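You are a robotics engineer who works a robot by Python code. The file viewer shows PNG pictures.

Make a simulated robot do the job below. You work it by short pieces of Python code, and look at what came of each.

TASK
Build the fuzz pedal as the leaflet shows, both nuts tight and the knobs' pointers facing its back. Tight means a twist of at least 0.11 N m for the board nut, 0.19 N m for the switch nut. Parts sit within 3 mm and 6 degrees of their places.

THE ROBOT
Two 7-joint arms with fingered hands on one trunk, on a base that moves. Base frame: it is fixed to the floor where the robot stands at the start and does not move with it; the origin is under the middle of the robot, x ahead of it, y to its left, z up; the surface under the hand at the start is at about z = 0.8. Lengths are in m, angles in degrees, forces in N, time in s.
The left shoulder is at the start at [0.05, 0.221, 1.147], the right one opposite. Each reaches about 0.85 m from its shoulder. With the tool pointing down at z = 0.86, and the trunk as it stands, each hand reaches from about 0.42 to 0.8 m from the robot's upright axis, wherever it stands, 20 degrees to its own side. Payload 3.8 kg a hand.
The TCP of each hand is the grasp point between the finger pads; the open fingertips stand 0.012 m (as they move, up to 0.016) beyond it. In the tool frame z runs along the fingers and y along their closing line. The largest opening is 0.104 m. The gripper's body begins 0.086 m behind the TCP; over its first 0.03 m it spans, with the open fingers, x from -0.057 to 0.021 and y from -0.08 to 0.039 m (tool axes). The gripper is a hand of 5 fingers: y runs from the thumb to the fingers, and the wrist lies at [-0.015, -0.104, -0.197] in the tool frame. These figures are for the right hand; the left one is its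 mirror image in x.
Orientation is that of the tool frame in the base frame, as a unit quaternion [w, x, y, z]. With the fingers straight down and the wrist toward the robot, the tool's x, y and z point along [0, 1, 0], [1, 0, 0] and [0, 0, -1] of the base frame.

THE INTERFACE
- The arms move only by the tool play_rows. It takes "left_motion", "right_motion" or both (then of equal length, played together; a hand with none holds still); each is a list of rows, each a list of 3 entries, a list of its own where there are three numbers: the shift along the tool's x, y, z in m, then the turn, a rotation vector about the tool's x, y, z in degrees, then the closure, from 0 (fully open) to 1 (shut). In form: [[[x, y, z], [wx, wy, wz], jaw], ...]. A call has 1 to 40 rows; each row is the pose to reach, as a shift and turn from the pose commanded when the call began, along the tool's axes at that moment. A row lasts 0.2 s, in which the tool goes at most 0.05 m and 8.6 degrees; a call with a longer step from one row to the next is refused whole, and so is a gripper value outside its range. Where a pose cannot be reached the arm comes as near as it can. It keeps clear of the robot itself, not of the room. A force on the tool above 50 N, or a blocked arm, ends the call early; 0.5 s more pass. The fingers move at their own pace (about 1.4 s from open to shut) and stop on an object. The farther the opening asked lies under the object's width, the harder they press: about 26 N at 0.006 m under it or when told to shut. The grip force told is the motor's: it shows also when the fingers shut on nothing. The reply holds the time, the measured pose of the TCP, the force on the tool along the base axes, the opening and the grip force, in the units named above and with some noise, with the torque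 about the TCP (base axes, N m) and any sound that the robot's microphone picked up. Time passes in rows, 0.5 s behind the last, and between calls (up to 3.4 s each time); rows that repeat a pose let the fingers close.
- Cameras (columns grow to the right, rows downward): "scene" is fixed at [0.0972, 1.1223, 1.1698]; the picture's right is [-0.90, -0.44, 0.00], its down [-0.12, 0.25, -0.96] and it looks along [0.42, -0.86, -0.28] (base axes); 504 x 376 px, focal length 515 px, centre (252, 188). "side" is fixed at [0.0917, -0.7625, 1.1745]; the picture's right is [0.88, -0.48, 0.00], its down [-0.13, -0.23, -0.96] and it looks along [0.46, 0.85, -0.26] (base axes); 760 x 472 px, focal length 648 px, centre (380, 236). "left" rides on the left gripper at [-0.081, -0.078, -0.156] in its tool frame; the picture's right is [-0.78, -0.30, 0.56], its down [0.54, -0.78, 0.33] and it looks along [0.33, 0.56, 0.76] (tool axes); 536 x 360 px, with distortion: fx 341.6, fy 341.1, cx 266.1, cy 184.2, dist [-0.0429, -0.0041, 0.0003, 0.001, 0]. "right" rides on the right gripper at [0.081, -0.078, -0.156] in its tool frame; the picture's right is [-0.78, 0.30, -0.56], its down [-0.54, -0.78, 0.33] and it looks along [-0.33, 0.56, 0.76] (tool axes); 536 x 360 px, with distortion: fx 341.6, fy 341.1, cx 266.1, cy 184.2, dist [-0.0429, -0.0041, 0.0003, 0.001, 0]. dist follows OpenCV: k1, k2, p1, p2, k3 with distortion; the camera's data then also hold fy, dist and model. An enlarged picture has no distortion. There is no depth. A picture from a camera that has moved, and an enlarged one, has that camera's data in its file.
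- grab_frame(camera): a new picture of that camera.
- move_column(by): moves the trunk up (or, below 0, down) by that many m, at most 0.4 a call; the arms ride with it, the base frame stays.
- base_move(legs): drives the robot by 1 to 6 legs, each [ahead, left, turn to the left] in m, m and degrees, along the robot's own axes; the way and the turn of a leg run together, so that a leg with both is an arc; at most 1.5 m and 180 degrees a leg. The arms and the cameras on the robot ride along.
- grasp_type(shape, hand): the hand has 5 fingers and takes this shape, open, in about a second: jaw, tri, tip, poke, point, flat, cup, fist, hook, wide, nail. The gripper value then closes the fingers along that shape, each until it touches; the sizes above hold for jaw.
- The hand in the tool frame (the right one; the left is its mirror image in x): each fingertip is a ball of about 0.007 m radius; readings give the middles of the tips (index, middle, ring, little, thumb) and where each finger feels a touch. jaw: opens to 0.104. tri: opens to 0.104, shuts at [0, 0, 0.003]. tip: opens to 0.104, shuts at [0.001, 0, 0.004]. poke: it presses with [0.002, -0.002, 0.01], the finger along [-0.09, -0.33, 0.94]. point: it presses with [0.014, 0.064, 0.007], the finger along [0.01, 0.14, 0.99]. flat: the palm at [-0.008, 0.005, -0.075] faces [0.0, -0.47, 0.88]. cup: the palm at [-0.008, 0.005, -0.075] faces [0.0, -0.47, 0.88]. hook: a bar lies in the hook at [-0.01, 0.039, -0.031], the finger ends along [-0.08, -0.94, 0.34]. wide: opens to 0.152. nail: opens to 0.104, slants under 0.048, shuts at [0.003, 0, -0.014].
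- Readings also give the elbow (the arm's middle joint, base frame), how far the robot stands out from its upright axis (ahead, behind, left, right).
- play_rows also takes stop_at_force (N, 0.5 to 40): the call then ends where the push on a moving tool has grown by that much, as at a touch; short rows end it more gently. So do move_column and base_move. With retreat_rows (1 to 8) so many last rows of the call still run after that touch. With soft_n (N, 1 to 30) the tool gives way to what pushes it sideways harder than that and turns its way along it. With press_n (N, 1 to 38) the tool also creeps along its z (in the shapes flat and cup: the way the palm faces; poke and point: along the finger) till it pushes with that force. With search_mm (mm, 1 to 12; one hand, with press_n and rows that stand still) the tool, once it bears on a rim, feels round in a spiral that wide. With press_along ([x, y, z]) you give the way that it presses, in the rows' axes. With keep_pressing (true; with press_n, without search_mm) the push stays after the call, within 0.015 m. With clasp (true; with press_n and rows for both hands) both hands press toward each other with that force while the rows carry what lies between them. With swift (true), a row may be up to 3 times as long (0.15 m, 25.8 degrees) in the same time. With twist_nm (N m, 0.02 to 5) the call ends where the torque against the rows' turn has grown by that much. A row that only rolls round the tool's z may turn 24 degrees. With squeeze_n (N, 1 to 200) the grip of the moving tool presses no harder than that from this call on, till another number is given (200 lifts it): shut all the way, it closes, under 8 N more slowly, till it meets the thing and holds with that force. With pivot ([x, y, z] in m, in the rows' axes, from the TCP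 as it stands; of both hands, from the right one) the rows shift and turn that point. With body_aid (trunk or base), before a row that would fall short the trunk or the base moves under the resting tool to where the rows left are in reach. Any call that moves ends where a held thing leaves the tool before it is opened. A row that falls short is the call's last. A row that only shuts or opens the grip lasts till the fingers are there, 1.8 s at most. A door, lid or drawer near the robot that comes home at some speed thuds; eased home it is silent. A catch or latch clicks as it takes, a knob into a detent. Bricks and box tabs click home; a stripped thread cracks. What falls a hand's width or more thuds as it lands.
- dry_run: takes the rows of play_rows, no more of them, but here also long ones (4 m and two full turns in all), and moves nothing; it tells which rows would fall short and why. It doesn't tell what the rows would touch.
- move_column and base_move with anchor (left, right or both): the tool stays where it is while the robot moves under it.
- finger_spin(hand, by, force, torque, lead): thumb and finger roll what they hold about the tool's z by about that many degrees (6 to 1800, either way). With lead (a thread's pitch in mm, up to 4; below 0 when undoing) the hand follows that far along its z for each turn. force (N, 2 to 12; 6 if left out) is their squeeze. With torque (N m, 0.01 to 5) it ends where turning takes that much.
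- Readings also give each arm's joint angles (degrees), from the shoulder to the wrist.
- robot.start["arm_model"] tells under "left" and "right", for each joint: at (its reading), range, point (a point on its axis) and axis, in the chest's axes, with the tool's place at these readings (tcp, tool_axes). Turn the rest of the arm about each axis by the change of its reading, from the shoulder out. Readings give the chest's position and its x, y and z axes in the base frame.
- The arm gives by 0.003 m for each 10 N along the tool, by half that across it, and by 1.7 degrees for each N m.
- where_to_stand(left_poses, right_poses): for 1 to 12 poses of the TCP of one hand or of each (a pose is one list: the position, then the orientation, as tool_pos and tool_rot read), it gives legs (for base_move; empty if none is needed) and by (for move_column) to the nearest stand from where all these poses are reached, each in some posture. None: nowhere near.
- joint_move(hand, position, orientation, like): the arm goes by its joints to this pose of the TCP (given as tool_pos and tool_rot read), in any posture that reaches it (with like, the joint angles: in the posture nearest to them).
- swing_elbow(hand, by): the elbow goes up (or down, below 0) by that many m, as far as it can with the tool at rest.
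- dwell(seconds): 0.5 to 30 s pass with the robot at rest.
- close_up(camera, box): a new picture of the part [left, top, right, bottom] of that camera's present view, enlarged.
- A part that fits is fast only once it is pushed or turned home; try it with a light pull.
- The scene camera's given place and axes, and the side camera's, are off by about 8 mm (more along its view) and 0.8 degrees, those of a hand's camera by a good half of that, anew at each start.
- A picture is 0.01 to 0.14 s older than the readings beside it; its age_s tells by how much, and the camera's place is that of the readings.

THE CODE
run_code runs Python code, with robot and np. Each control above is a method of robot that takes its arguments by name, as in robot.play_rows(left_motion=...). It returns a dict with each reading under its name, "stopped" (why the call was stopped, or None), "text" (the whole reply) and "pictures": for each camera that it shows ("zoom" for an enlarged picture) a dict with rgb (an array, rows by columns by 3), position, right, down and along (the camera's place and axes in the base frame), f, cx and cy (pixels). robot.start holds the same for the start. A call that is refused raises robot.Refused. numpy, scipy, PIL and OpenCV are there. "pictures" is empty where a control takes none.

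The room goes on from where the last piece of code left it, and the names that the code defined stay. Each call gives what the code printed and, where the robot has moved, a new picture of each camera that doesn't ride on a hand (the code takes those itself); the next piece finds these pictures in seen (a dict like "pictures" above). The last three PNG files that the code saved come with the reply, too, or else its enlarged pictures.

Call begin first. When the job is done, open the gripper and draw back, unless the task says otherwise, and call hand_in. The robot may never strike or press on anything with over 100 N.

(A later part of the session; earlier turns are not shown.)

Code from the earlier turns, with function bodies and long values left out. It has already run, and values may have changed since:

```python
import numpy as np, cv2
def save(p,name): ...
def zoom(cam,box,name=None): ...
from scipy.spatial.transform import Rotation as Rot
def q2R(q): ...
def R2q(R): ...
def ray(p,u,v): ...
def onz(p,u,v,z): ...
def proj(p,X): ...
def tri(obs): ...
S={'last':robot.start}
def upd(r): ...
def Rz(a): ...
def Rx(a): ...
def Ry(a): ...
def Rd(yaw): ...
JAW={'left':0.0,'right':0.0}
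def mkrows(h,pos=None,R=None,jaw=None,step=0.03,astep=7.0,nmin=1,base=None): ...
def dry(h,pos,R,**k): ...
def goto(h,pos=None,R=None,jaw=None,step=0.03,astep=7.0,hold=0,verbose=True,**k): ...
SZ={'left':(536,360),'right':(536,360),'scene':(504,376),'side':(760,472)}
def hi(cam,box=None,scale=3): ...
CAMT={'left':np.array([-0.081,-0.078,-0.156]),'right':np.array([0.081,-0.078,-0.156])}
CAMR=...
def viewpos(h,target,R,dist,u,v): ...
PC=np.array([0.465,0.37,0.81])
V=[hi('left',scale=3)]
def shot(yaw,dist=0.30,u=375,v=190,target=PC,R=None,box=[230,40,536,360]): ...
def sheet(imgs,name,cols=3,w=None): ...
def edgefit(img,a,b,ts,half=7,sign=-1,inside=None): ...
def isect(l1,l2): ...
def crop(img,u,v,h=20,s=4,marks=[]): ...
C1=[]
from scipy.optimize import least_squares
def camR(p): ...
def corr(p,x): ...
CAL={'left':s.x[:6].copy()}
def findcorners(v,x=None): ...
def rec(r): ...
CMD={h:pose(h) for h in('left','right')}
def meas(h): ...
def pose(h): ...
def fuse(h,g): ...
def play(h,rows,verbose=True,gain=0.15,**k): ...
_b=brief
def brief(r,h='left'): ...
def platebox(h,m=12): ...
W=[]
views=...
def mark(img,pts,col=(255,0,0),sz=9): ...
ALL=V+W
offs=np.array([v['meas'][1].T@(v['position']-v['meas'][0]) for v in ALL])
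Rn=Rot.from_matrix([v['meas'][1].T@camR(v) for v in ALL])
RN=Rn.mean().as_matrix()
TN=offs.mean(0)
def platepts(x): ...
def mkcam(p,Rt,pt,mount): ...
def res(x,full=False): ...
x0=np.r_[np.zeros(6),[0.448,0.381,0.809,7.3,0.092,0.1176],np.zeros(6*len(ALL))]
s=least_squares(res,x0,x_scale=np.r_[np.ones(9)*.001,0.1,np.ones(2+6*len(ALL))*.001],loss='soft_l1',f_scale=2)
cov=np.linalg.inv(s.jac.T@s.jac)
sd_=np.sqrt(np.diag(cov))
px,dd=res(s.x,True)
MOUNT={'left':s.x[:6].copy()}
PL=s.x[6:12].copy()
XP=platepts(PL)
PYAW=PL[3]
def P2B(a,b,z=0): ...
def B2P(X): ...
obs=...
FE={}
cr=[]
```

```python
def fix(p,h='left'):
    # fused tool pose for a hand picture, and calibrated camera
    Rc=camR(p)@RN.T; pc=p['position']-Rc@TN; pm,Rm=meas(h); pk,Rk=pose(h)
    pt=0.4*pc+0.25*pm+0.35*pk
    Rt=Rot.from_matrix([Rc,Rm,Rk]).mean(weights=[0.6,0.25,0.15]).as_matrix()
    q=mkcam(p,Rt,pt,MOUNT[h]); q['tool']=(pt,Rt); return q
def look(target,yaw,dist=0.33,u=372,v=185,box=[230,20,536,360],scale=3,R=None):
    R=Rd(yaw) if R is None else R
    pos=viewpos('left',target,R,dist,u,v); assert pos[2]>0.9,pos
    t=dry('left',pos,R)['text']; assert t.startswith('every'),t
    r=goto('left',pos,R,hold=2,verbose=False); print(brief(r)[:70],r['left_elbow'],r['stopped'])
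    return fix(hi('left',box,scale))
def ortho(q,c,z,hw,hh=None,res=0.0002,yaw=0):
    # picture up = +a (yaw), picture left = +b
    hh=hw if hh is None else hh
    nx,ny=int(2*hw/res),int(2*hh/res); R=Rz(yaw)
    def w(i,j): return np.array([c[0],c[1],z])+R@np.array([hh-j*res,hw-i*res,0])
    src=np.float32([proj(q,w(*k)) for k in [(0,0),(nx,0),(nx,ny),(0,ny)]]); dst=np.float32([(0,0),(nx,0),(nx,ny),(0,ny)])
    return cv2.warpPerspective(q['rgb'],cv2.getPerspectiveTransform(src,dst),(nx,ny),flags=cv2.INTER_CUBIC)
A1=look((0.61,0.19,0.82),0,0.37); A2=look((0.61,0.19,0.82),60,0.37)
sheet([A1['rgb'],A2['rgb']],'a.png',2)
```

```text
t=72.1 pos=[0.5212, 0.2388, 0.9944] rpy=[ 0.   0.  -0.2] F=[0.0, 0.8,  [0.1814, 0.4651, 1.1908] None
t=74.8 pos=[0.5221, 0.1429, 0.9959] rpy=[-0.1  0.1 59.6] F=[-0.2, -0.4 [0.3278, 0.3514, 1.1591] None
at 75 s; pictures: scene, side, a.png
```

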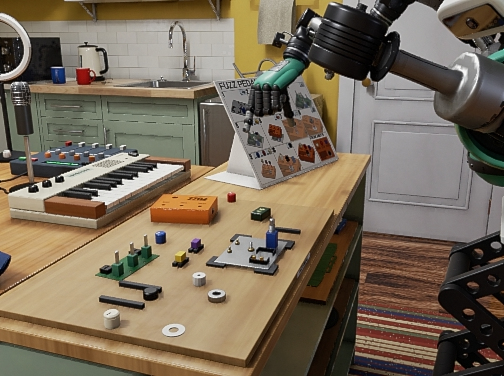

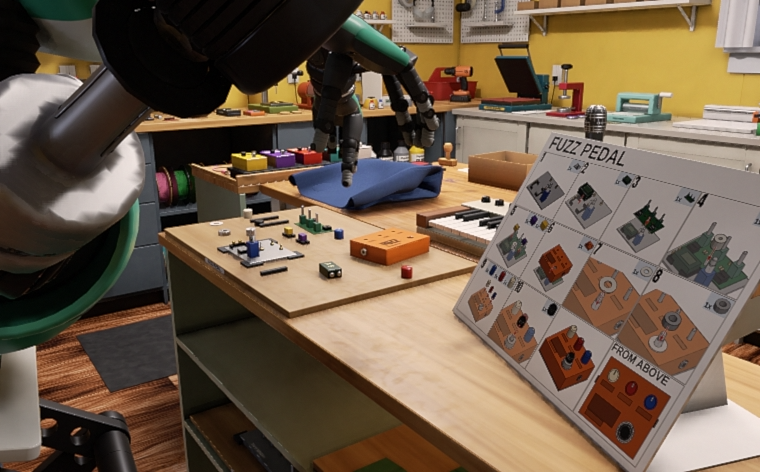

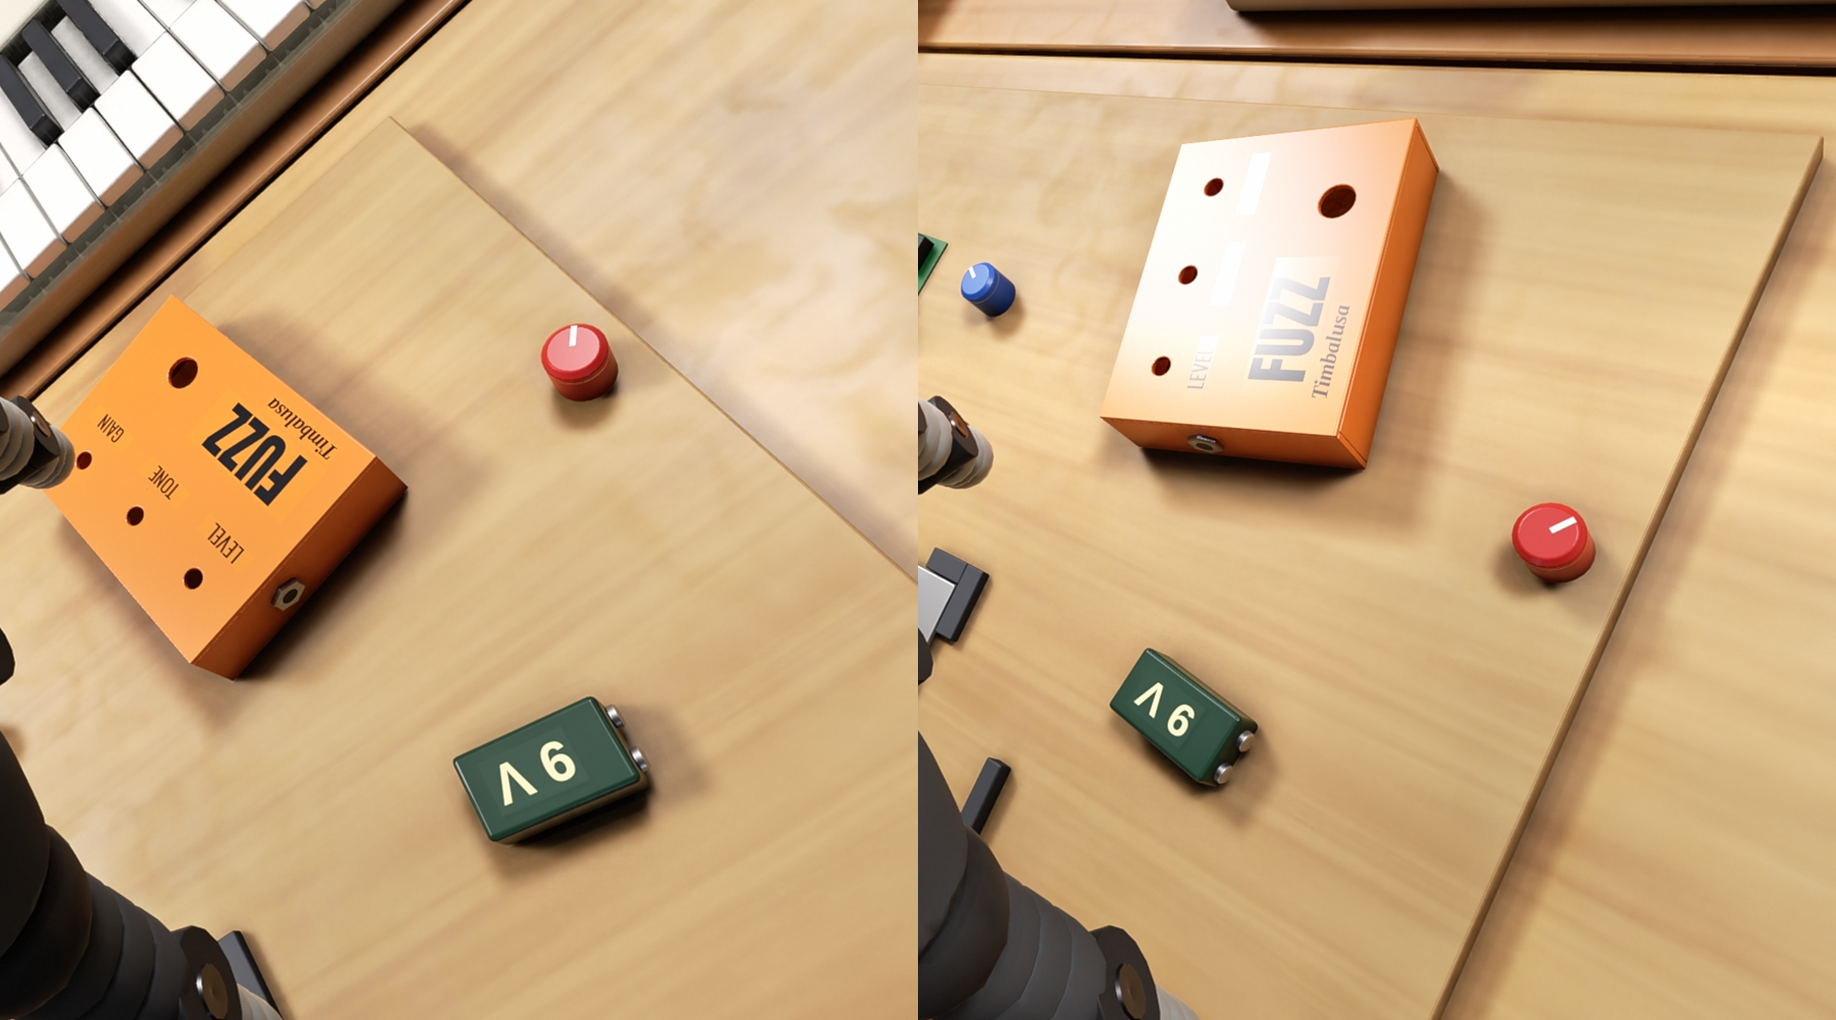

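```python
def T2(n,qa,a,qb,b,off=918):
    X,e=tri([(qa,*a),(qb,b[0]-off,b[1])]); FE[n]=X; print(n,X,e); return X
T2('sh_FR',A1,(171,296),A2,(1417,119));T2('sh_FL',A1,(375,456),A2,(1338,436));T2('sh_BL',A1,(190,661),A2,(1101,417))
T2('sh_FLb',A1,(407,489),A2,(1365,468));T2('sh_sw',A1,(182.5,372),A2,(1337,201));T2('sh_hL',A1,(193.5,578.5),A2,(1161,365.5));T2('sh_hM',A1,(135,516),A2,(1188,274.5));T2('sh_hR',A1,(84,460),A2,(1213.5,187))
T2('red',A1,(574,352),A2,(1550,533))
T2('b1',A1,(453,760),A2,(1110,706));T2('b2',A1,(592,696),A2,(1243,715));T2('b4',A1,(493,842),A2,(1110,706));T2('b1',A1,(453,760),A2,(1148,648));T2('b3',A1,(639,777),A2,(1205,783))
T2('boardcorner',A1,(391,117),A2,(1821,137))
B1=look((0.59,0.46,0.82),40,0.33,380); B2=look((0.59,0.46,0.82),-20,0.33,380)
sheet([B1['rgb'],B2['rgb']],'a.png',2)
```

```text
sh_FR [0.7346 0.2365 0.8441] [0.0008, 0.0008]
sh_FL [0.6202 0.1984 0.8442] [0.0008, 0.0008]
sh_BL [0.5903 0.2866 0.8466] [0.0007, 0.0007]
sh_FLb [0.6199 0.199  0.8135] [0.0004, 0.0004]
sh_sw [0.6968 0.2454 0.8465] [0.0005, 0.0005]
sh_hL [0.6173 0.2743 0.8465] [0.0002, 0.0002]
sh_hM [0.6538 0.2865 0.8461] [0.0003, 0.0003]
sh_hR [0.6897 0.2979 0.8469] [0.0003, 0.0003]
red [0.6212 0.1302 0.8306] [0.0003, 0.0003]
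b1 [0.5116 0.2124 0.8658] [0.0081, 0.0081]
b2 [0.5252 0.1825 0.8288] [0.0, 0.0]
b4 [0.5011 0.2268 0.8299] [0.0003, 0.0003]
b1 [0.5261 0.2258 0.8303] [0.0005, 0.0005]
b3 [0.5001 0.1828 0.8275] [0.001, 0.001]
boardcorner [0.769  0.128  0.8141] [0.0002, 0.0002]
t=77.5 pos=[0.5024, 0.4607, 0.9615] rpy=[-0.1  0.3 40.1] F=[0.0, 0.2,  [0.1256, 0.511, 1.0823] None
t=80.7 pos=[0.5495, 0.5369, 0.9621] rpy=[  0.1  -0.1 -20. ] F=[-0.2, - [0.1605, 0.5015, 1.1064] None
at 81 s; pictures: scene, side, a.png
```

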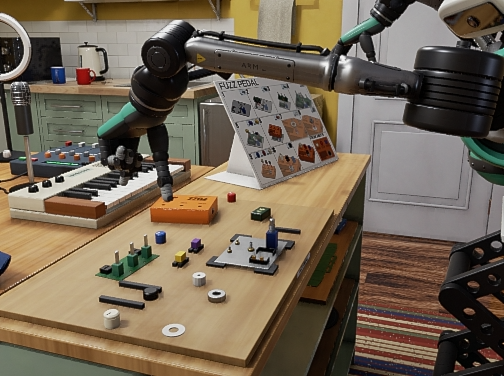

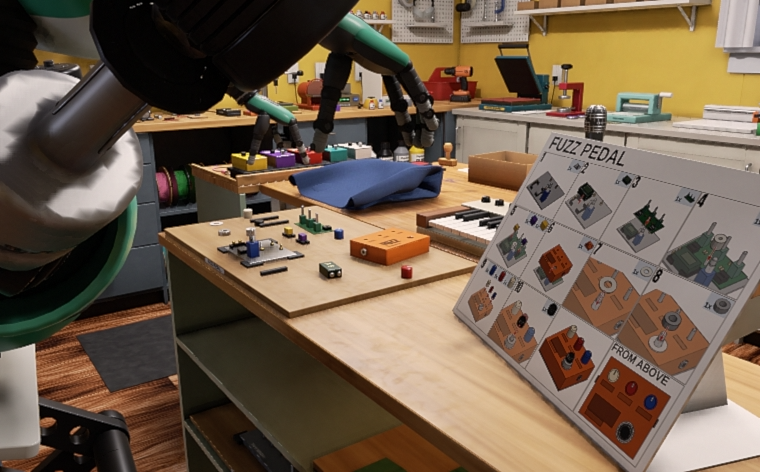

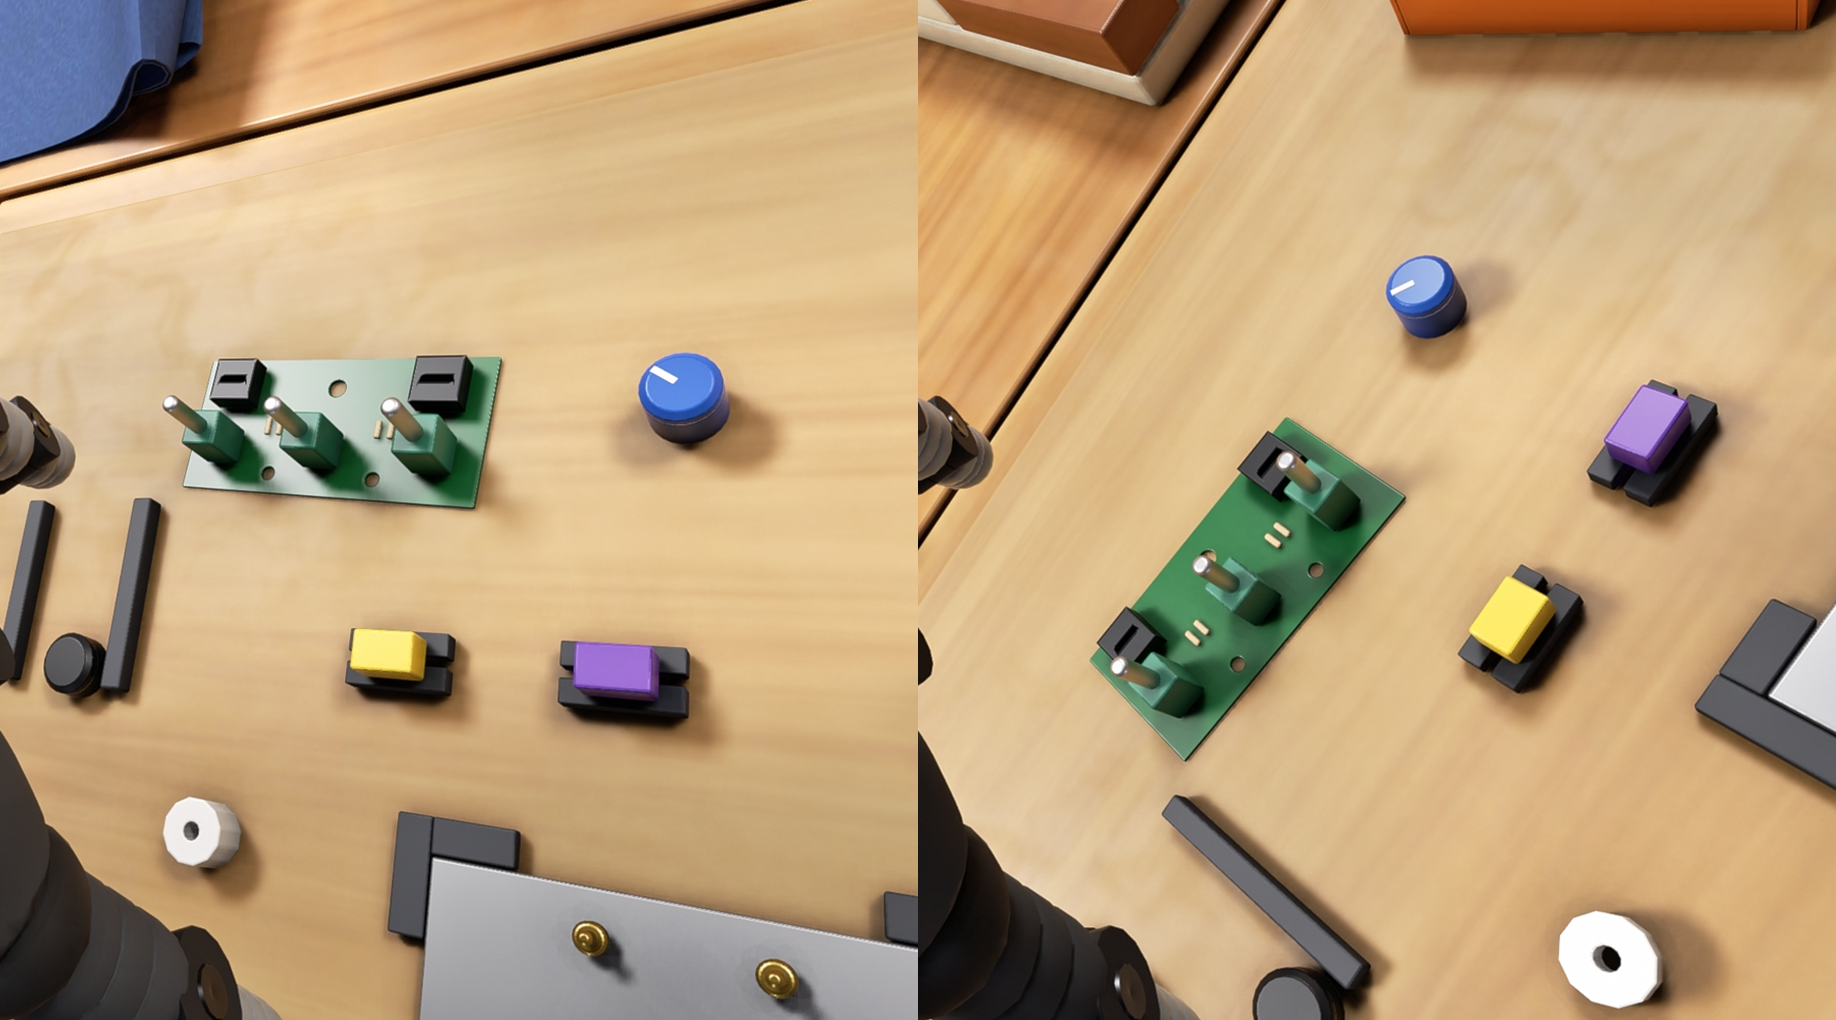

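```python
T2('pcb_c1',B1,(502,357),B2,(1286,418));T2('pcb_c2',B1,(475,508),B2,(1406,496));T2('pcb_c3',B1,(184,486),B2,(1185,761));T2('pcb_c4',B1,(215,359),B2,(1090,660))
T2('pcb_h1',B1,(372,479.5),B2,(1315.5,570));T2('pcb_h2',B1,(268,473),B2,(1238,664))
T2('sft1',B1,(388,404),B2,(1285,460));T2('sft2',B1,(271,403),B2,(1200,564));T2('sft3',B1,(170,402),B2,(1119,666))
T2('sock1',B1,(437,378),B2,(1270,459));T2('sock2',B1,(232,379),B2,(1127,631))
T2('blue',B1,(682,382),B2,(1420,282));T2('yel',B1,(386,646),B2,(1509,611));T2('pur',B1,(615,665),B2,(1646,419));T2('nut',B1,(191,830),B2,(1607,958))
T2('pot1top',B1,(431,413),B2,(1310,470))
D1=look((0.48,0.585,0.82),30,0.31,380); D2=look((0.48,0.585,0.82),-30,0.31,380)
sheet([D1['rgb'],D2['rgb']],'a.png',2)
```

```text
pcb_c1 [0.638  0.4581 0.8153] [0.0002, 0.0002]
pcb_c2 [0.5875 0.4564 0.816 ] [0.0002, 0.0002]
pcb_c3 [0.5852 0.5629 0.8151] [0.0003, 0.0003]
pcb_c4 [0.6359 0.5642 0.8153] [0.0007, 0.0007]
pcb_h1 [0.5936 0.4908 0.8165] [0.0002, 0.0002]
pcb_h2 [0.5925 0.5288 0.8168] [0.0003, 0.0003]
sft1 [0.6029 0.472  0.8577] [0.0004, 0.0004]
sft2 [0.6023 0.5101 0.8571] [0.0002, 0.0002]
sft3 [0.6014 0.5483 0.8563] [0.0003, 0.0003]
sock1 [0.6254 0.4726 0.8267] [0.0001, 0.0001]
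sock2 [0.6218 0.5443 0.8309] [0.0001, 0.0001]
blue [0.6223 0.4034 0.8329] [0.0007, 0.0007]
yel [0.5381 0.4672 0.8328] [0.0007, 0.0007]
pur [0.5444 0.4076 0.8335] [0.0004, 0.0004]
nut [0.472  0.5166 0.8292] [0.0004, 0.0004]
pot1top [0.6095 0.4687 0.8334] [0.0014, 0.0014]
t=83.2 pos=[0.4002, 0.6097, 0.9416] rpy=[ 0.2 -0.1 30. ] F=[0.0, -0.5, [0.0294, 0.504, 0.9945] None
t=85.6 pos=[0.4616, 0.6651, 0.9419] rpy=[  0.1  -0.1 -30.2] F=[-0.4, 0 [0.1646, 0.501, 1.1024] None
at 86 s; pictures: scene, side, a.png
```

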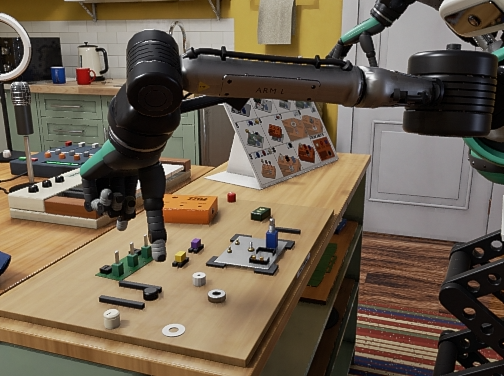

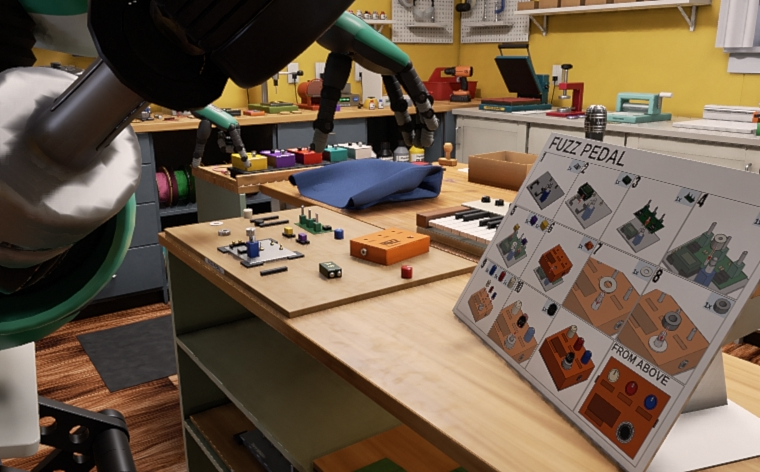

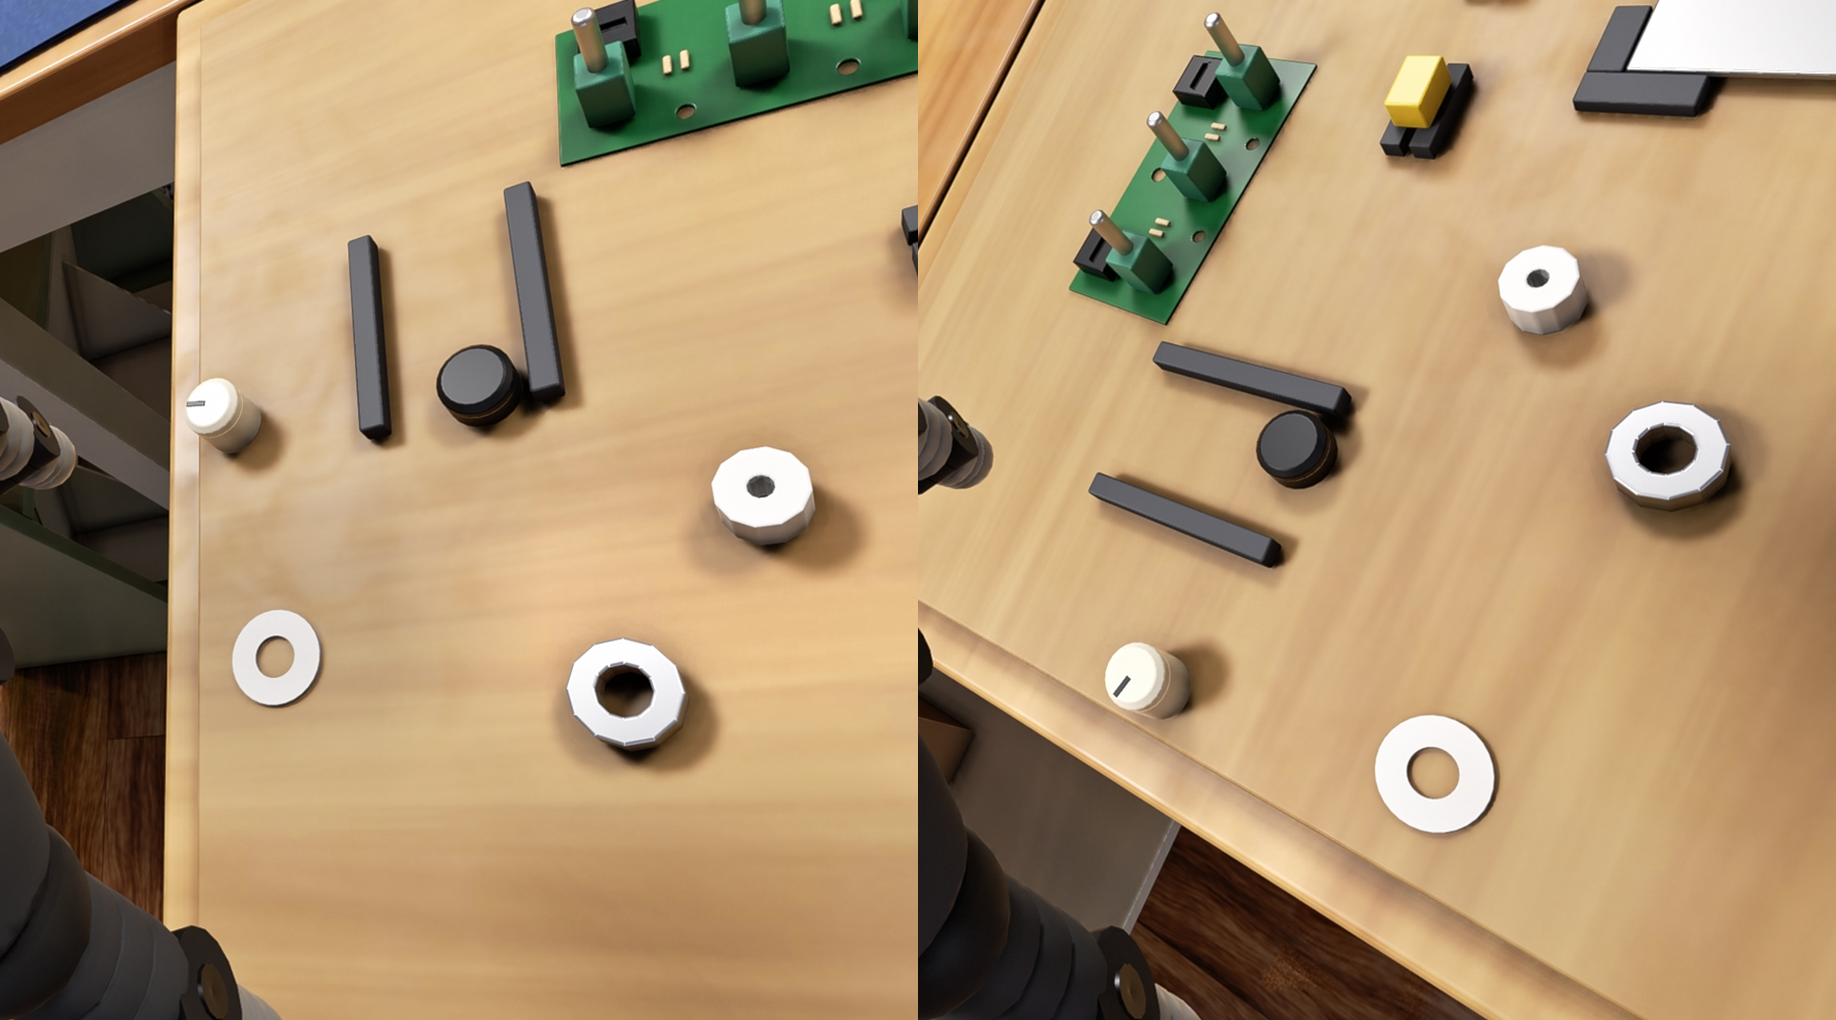

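```python
T2('nutB',D1,(760.5,486),D2,(1538,278));T2('nutS',D1,(625,691),D2,(1665,451));T2('washer',D1,(275,656.5),D2,(1434,772.5));T2('cream',D1,(209,402),D2,(1134,677));T2('cap',D1,(474,379),D2,(1291,443))
T2('bar1a',D1,(516,187),D2,(1163,351));T2('bar1b',D1,(543,387),D2,(1338,398));T2('bar2a',D1,(358,241),D2,(1098,482));T2('bar2b',D1,(371,427),D2,(1267,548))
r=goto('left',(0.45,0.45,1.05),Rd(0))
SC=hi('scene',[85,185,305,345],6); SD=hi('side',[205,200,440,290],6); save(SC,'a.png'); save(SD,'b.png')
```

```text
nutB [0.4724 0.5155 0.8275] [0.0005, 0.0005]
nutS [0.4245 0.5466 0.8207] [0.0005, 0.0005]
washer [0.4328 0.6441 0.8144] [0.0007, 0.0007]
cream [0.5142 0.6681 0.8295] [0.0012, 0.0012]
cap [0.5129 0.5836 0.8234] [0.0005, 0.0005]
bar1a [0.5756 0.5727 0.8218] [0.0011, 0.0011]
bar1b [0.5083 0.5651 0.8218] [0.0005, 0.0005]
bar2a [0.5697 0.6227 0.8218] [0.0009, 0.0009]
bar2b [0.5024 0.6147 0.8216] [0.0005, 0.0005]
t=87.8 pos=[0.4501, 0.4504, 1.0479] rpy=[0.2 0.1 0.3] F=[0.3, 0.1, 0.4] T=[0.02, 0.02, -0.01] open=0.1017 grip=0.0 stop=None
at 88 s; pictures: scene, side, a.png, b.png
```

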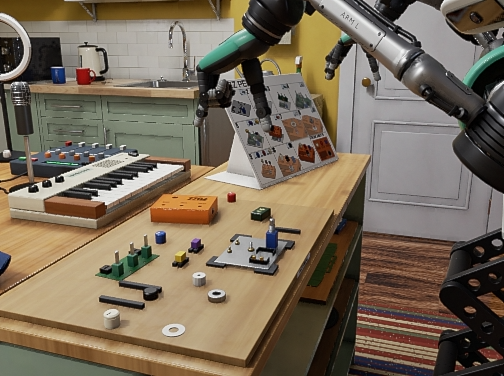

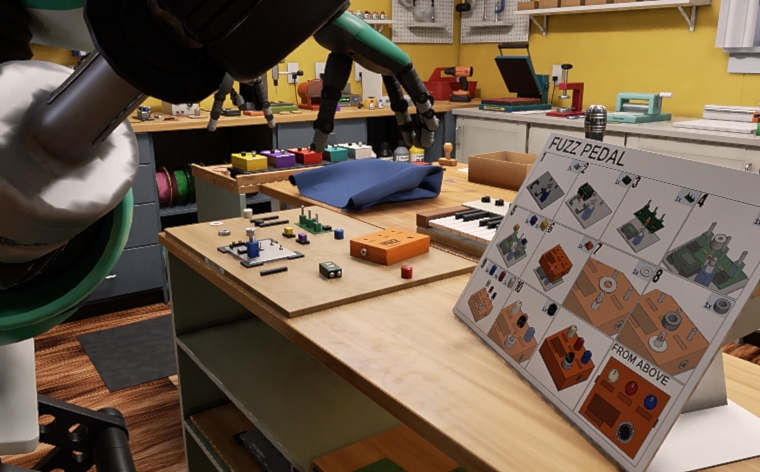

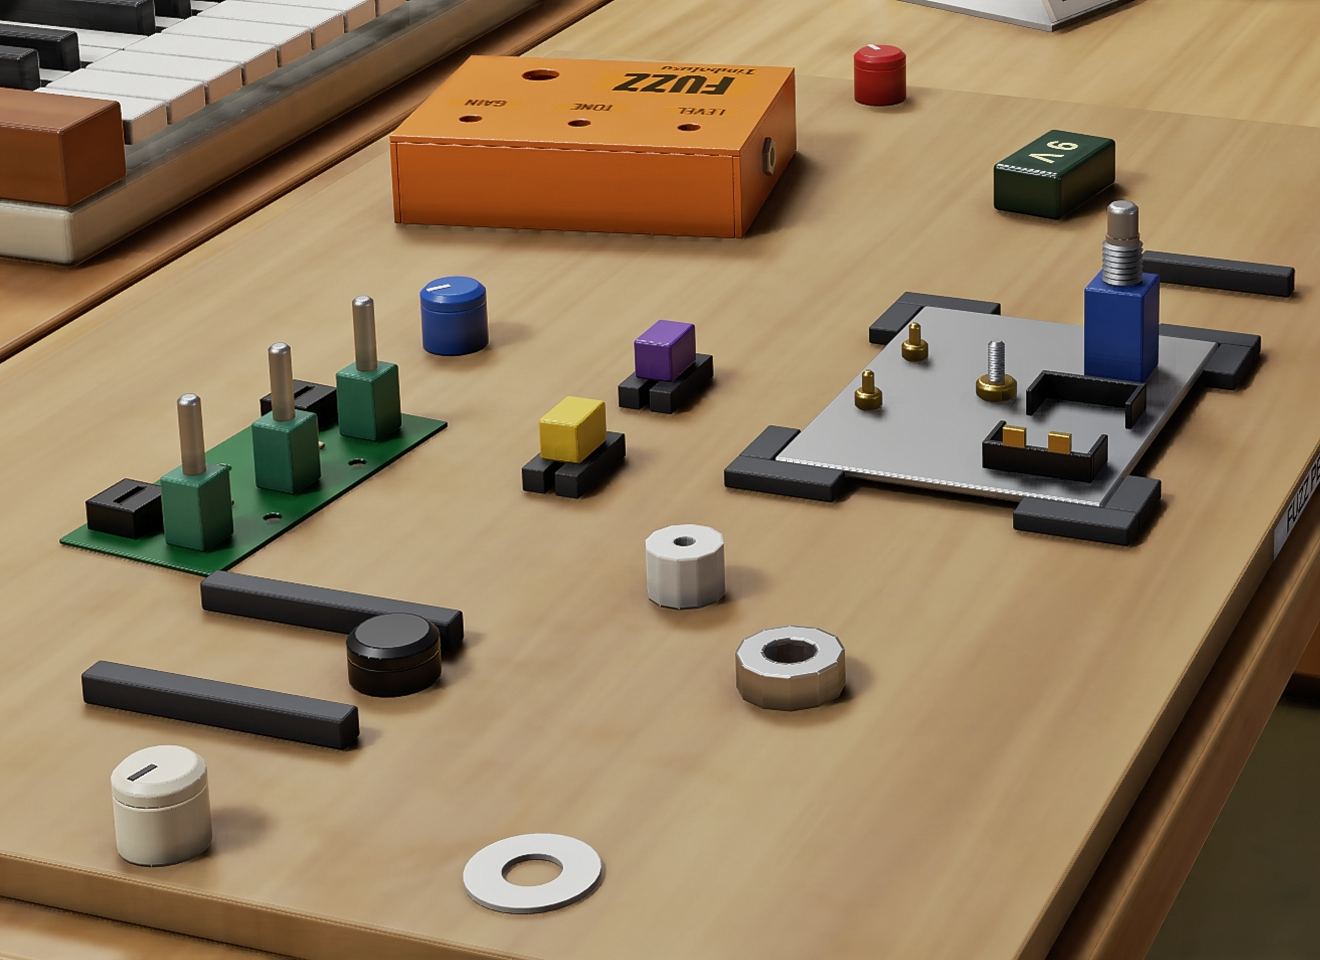

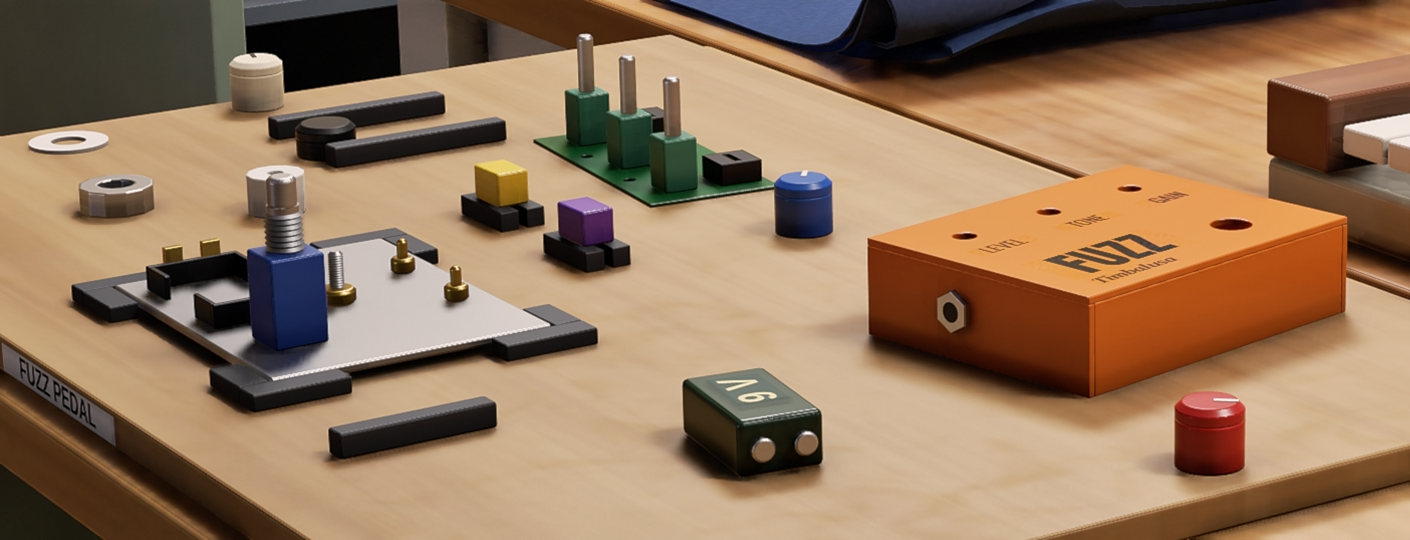

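```python
for i,n in enumerate(['BL','BR','FR','FL']): FE[n]=XP[i]
oSC=dict(BL=(777,458),BR=(923,307),FR=(1218,342),FL=(1104,501),pinR=(915,324),pinL=(867,372),stud=(996,343),sw=(1122,204.5),sh_sw=(541,74.5),sh_hL=(689,127.5),sh_hM=(579.5,123),sh_hR=(470,118.5),red=(879.5,50.5),sft1=(362.5,298.5),sft2=(279,346),sft3=(188,397),pcb_h1=(357.5,461.5),pcb_h2=(272,516),pcb_c2=(448,423),pcb_c4=(60,541),blue=(453,286),nutB=(685,541.5),nutS=(790,650),washer=(532.5,869.5),cream=(158,764),cap=(393,633),sh_FR=(470,55),sh_FL=(795,67),sh_BL=(743,152),yel=(572,408),pur=(665,329))
oSD=dict(BL=(382,238),BR=(554,324),FR=(272,379),FL=(114,287),pinR=(456,267),pinL=(402,239),stud=(335,252),sw=(282,177),sh_sw=(1231,224),sh_hL=(965,236),sh_hM=(1048.5,212),sh_hR=(1128.5,188.5),red=(1210,399),sft1=(671,78),sft2=(627,56.5),sft3=(584,35),pcb_h1=(629,179),pcb_h2=(587,155.5),pcb_c2=(650,205),pcb_c3=(534,140),blue=(803.5,175.5),nutS=(116,183),washer=(69,140.5),cream=(255,57.5),cap=(325,122),sh_FR=(1347,215),sh_FL=(1090,297),sh_BL=(868,238),yel=(500,165),pur=(585,204))
for nm,p,o in(('scene',SC,oSC),('side',SD,oSD)):
    f=lambda x:np.r_[np.concatenate([proj(corr(p,x),FE[n])-uv for n,uv in o.items()])/2,x[:3]/0.014,x[3:]/0.012]
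    s=least_squares(f,np.zeros(6),x_scale=0.001,loss='soft_l1'); CAL[nm]=s.x; print(nm,np.degrees(s.x[:3]),s.x[3:])
    print({n:np.round(s.fun[2*i:2*i+2]*2,1).tolist() for i,n in enumerate(o)})
qSC=corr(SC,CAL['scene']); qSD=corr(SD,CAL['side'])
```

```text
scene [0.3678 0.0426 0.6987] [ 0.0093  0.0036 -0.004 ]
{'BL': [-5.2, 0.3], 'BR': [1.6, -1.5], 'FR': [0.2, -2.6], 'FL': [-4.9, 1.3], 'pinR': [-1.6, 2.8], 'pinL': [0.0, 1.1], 'stud': [-1.1, -3.2], 'sw': [-0.8, 1.8], 'sh_sw': [-0.1, 0.7], 'sh_hL': [0.6, -1.8], 'sh_hM': [-0.8, 0.6], 'sh_hR': [1.4, -0.6], 'red': [0.7, 6.8], 'sft1': [0.9, -5.0], 'sft2': [-0.0, -3.4], 'sft3': [-0.4, -0.1], 'pcb_h1': [2.0, -1.2], 'pcb_h2': [3.1, -2.4], 'pcb_c2': [2.9, -2.6], 'pcb_c4': [-3.3, 1.5], 'blue': [2.7, 0.2], 'nutB': [1.5, -3.3], 'nutS': [2.0, 2.8], 'washer': [-0.0, 0.1], 'cream': [-8.5, 12.9], 'cap': [0.4, 3.5], 'sh_FR': [-1.8, 7.9], 'sh_FL': [-2.0, 4.2], 'sh_BL': [-2.7, -5.9], 'yel': [0.6, -0.5], 'pur': [2.4, -1.0]}
side [-0.0148 -0.3003 -0.3099] [-0.0047  0.003  -0.0002]
{'BL': [-0.0, -0.1], 'BR': [-1.0, 0.6], 'FR': [-0.4, -2.2], 'FL': [0.8, -4.5], 'pinR': [1.2, 2.7], 'pinL': [0.1, 2.0], 'stud': [0.9, -2.1], 'sw': [0.1, 0.8], 'sh_sw': [0.1, -0.5], 'sh_hL': [-1.4, -2.9], 'sh_hM': [-0.2, -1.2], 'sh_hR': [0.6, -1.6], 'red': [0.4, 9.6], 'sft1': [-0.9, -4.8], 'sft2': [-0.2, -3.0], 'sft3': [0.9, 0.2], 'pcb_h1': [-1.3, -1.3], 'pcb_h2': [-2.0, -1.8], 'pcb_c2': [-0.7, -1.4], 'pcb_c3': [-1.3, 0.1], 'blue': [-0.1, 3.8], 'nutS': [-0.2, 4.2], 'washer': [-1.6, 0.5], 'cream': [4.1, 7.8], 'cap': [1.3, 6.2], 'sh_FR': [0.9, 7.8], 'sh_FL': [-0.2, 3.8], 'sh_BL': [-0.3, -3.7], 'yel': [2.9, 1.5], 'pur': [-0.3, -1.6]}
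at 88 s; pictures: none, as the robot has not moved
```

```python
def fz(cam,X,half=0.05,name=None):
    # calibrated zoom of a fixed camera round point X
    p0=corr(robot.start['pictures'][cam],CAL[cam]); uv=proj(p0,X); d=(np.array(X)-p0['position'])@p0['along']; h=half*p0['f']/d; W_,H_=SZ[cam]
    hw=max(h,W_/12); hh=hw*H_/W_
    p=zoom(cam,[round(max(0,uv[0]-hw)),round(max(0,uv[1]-hh)),round(min(W_,uv[0]+hw)),round(min(H_,uv[1]+hh))],name); return corr(p,CAL[cam])
def jaw(h,j,n=1,verbose=False,**k): return play(h,[[[0,0,0],[0,0,0],float(j)]]*n,verbose=verbose,gain=0,**k)
def shape(h,s):
    r=upd(robot.grasp_type(shape=s,hand=h)); JAW[h]=0.0; return r
r=goto('left',(0.40,0.62,0.92),Rd(25))
ims=[]; TAB={}
for sh in ['tip','nail']:
    shape('left',sh); TAB[sh]=[]
    for j in [0.3,0.5,0.6,0.7,0.8,0.9,1.0]:
        r=jaw('left',j); ft=np.array(r['left_fingertips']); TAB[sh].append((j,r['left_opening'],ft[0],ft[4])); print(sh,j,r['left_opening'],ft[0],ft[4],r['left_gripper_force'])
        if j in(0.6,0.8,1.0):
            q=fz('scene',pose('left')[0]+[0,0,0.02],0.06); p,R=pose('left'); ims.append(mark(q['rgb'],[proj(q,p),proj(q,p+R@ft[0]),proj(q,p+R@ft[4])]))
sheet(ims,'a.png',3)
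```

```text
t=90.4 pos=[0.3999, 0.619, 0.9203] rpy=[-0.1  0.2 24.9] F=[-1.7, -0.6, 0.1] T=[0.02, -0.02, -0.02] open=0.1017 grip=0.0 stop=None 
tip 0.3 0.0726 [-0.0009  0.0434  0.0039] [ 0.     -0.0455  0.0037] 0.1
tip 0.5 0.051 [0.     0.0326 0.0039] [ 0.0001 -0.0319  0.0035] 0.1
tip 0.6 0.0344 [-0.0002  0.0229  0.0038] [ 0.0003 -0.0229  0.0034] 0.0
tip 0.7 0.0299 [-0.0016  0.0188  0.0034] [-0.0006 -0.0179  0.0019] 0.0
tip 0.8 0.0202 [0.0001 0.0144 0.0041] [-0.0005 -0.0158  0.0017] 0.2
tip 0.9 0.0111 [-0.0009  0.007   0.002 ] [ 0.0006 -0.0083  0.0009] 0.1
tip 1.0 0.0 [-0.0017  0.0052  0.0037] [ 0.0006 -0.0064  0.0037] 24.1
nail 0.3 0.0717 [-0.0006  0.042   0.0042] [ 0.0005 -0.043   0.0035] 0.2
nail 0.5 0.0531 [-0.0008  0.0278 -0.0105] [-0.0014 -0.0295 -0.0103] 0.0
nail 0.6 0.0428 [-0.0011  0.0273 -0.0136] [-0.0013 -0.0294 -0.0147] 0.2
nail 0.7 0.0298 [-0.0019  0.0204 -0.0151] [-0.0015 -0.0228 -0.0159] 0.2
nail 0.8 0.0209 [-0.0017  0.018  -0.0135] [-0.0028 -0.0178 -0.0145] 0.2
nail 0.9 0.0095 [-0.0033  0.0111 -0.0136] [-0.0027 -0.0119 -0.0159] 0.0
nail 1.0 0.0002 [-0.0055  0.0054 -0.0131] [-0.0031 -0.0052 -0.0149] 23.2
at 108 s; pictures: scene, side, a.png
```

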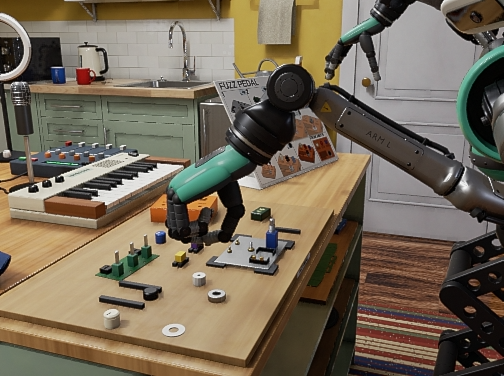

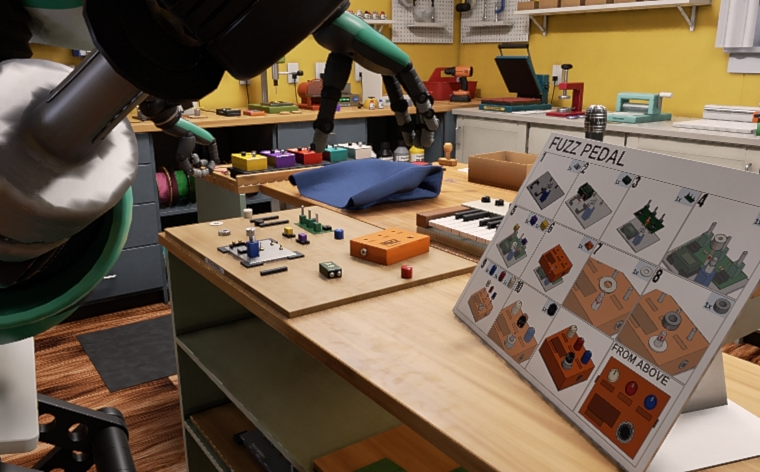

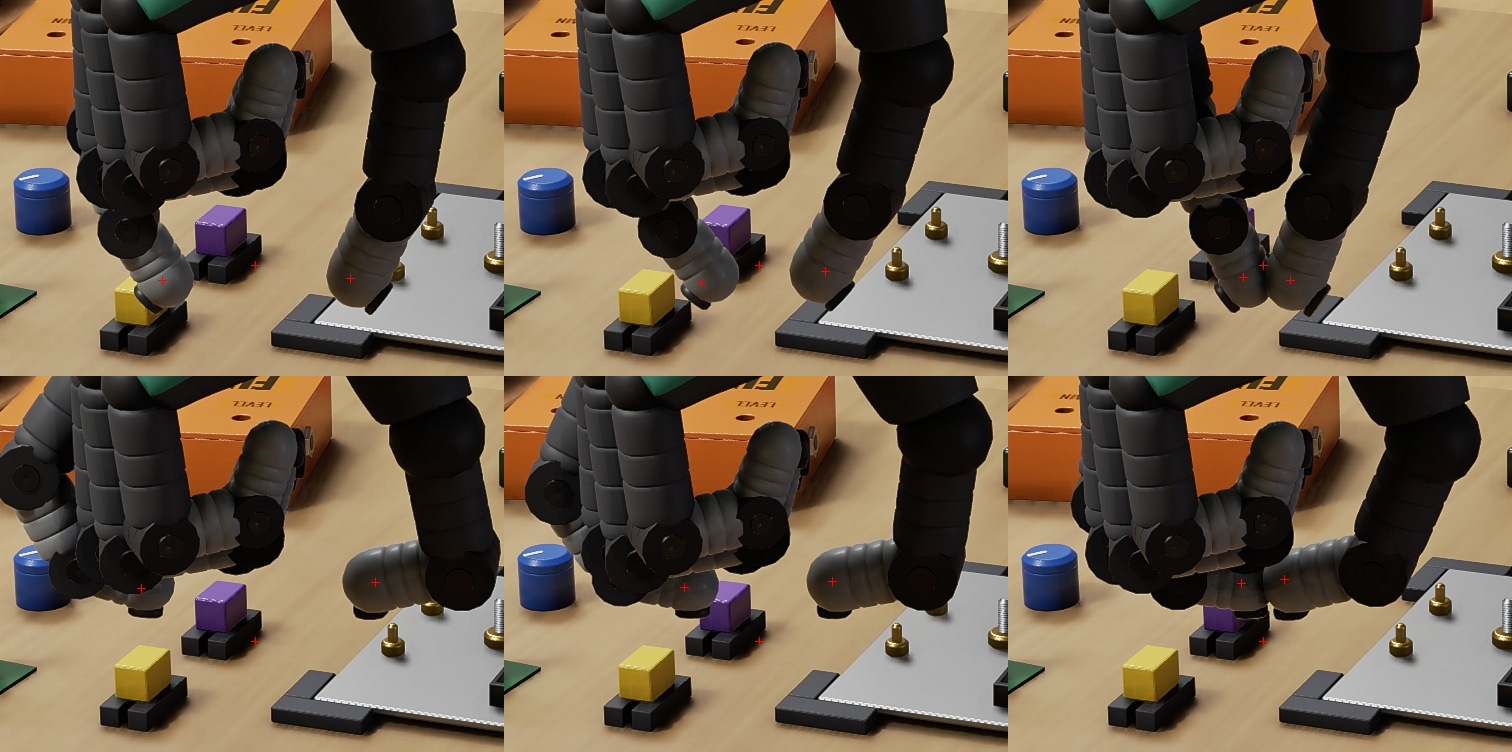

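```python
shape('left','tip')
def grid(img,res,step=0.005,col=(0,255,255)):
    o=img.copy(); h,w=o.shape[:2]; n=step/res
    for k in range(-40,41):
        x=int(round(w/2+k*n)); y=int(round(h/2+k*n)); L=10 if k%2==0 else 5
        if 0<=x<w: cv2.line(o,(x,0),(x,L),col,1); cv2.line(o,(x,h-1),(x,h-1-L),col,1)
        if 0<=y<h: cv2.line(o,(0,y),(L,y),col,1); cv2.line(o,(w-1,y),(w-1-L,y),col,1)
    cv2.drawMarker(o,(w//2,h//2),(255,0,0),cv2.MARKER_CROSS,11,1); return o
# tray heights
for n,a,b in [('tray front-left top',(1107,438),(147,267)),('tray front-right top',(1131,405),(213,304))]:
    X,e=tri([(qSC,*a),(qSD,*b)]); print(n,B2P(X),e)
for n,a,b in [('batt top near-left',(1058,176),(682,381)),('batt bottom',(1058,218),(684,432)),('batt top term',(1115,139),(738,421)),('batt bot term',(1115,181),(739,477))]:
    X,e=tri([(qSC,*a),(qSD,*b)]); print(n,X,e)
c=P2B(-0.027,0.02)
ims=[grid(ortho(V[i]['q'],c,PL[2]+0.008,0.04,0.025,0.000125,PYAW),0.000125) for i in (0,4,5,1)]
ims+=[grid(ortho(q,(0.513,0.204),0.830,0.04,0.025,0.000125,0),0.000125) for q in (A1,A2)]
sheet(ims,'a.png',2)
```

```text
tray front-left top [-0.0434  0.0407  0.0095] [0.0003, 0.0003]
tray front-right top [-0.0382  0.0038  0.0045] [0.001, 0.001]
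batt top near-left [0.5021 0.2267 0.8293] [0.0003, 0.0003]
batt bottom [0.5022 0.2263 0.8141] [0.0004, 0.0004]
batt top term [0.5003 0.1835 0.83  ] [0.0, 0.0]
batt bot term [0.5003 0.183  0.814 ] [0.0004, 0.0004]
at 110 s; pictures: scene, side, a.png
```

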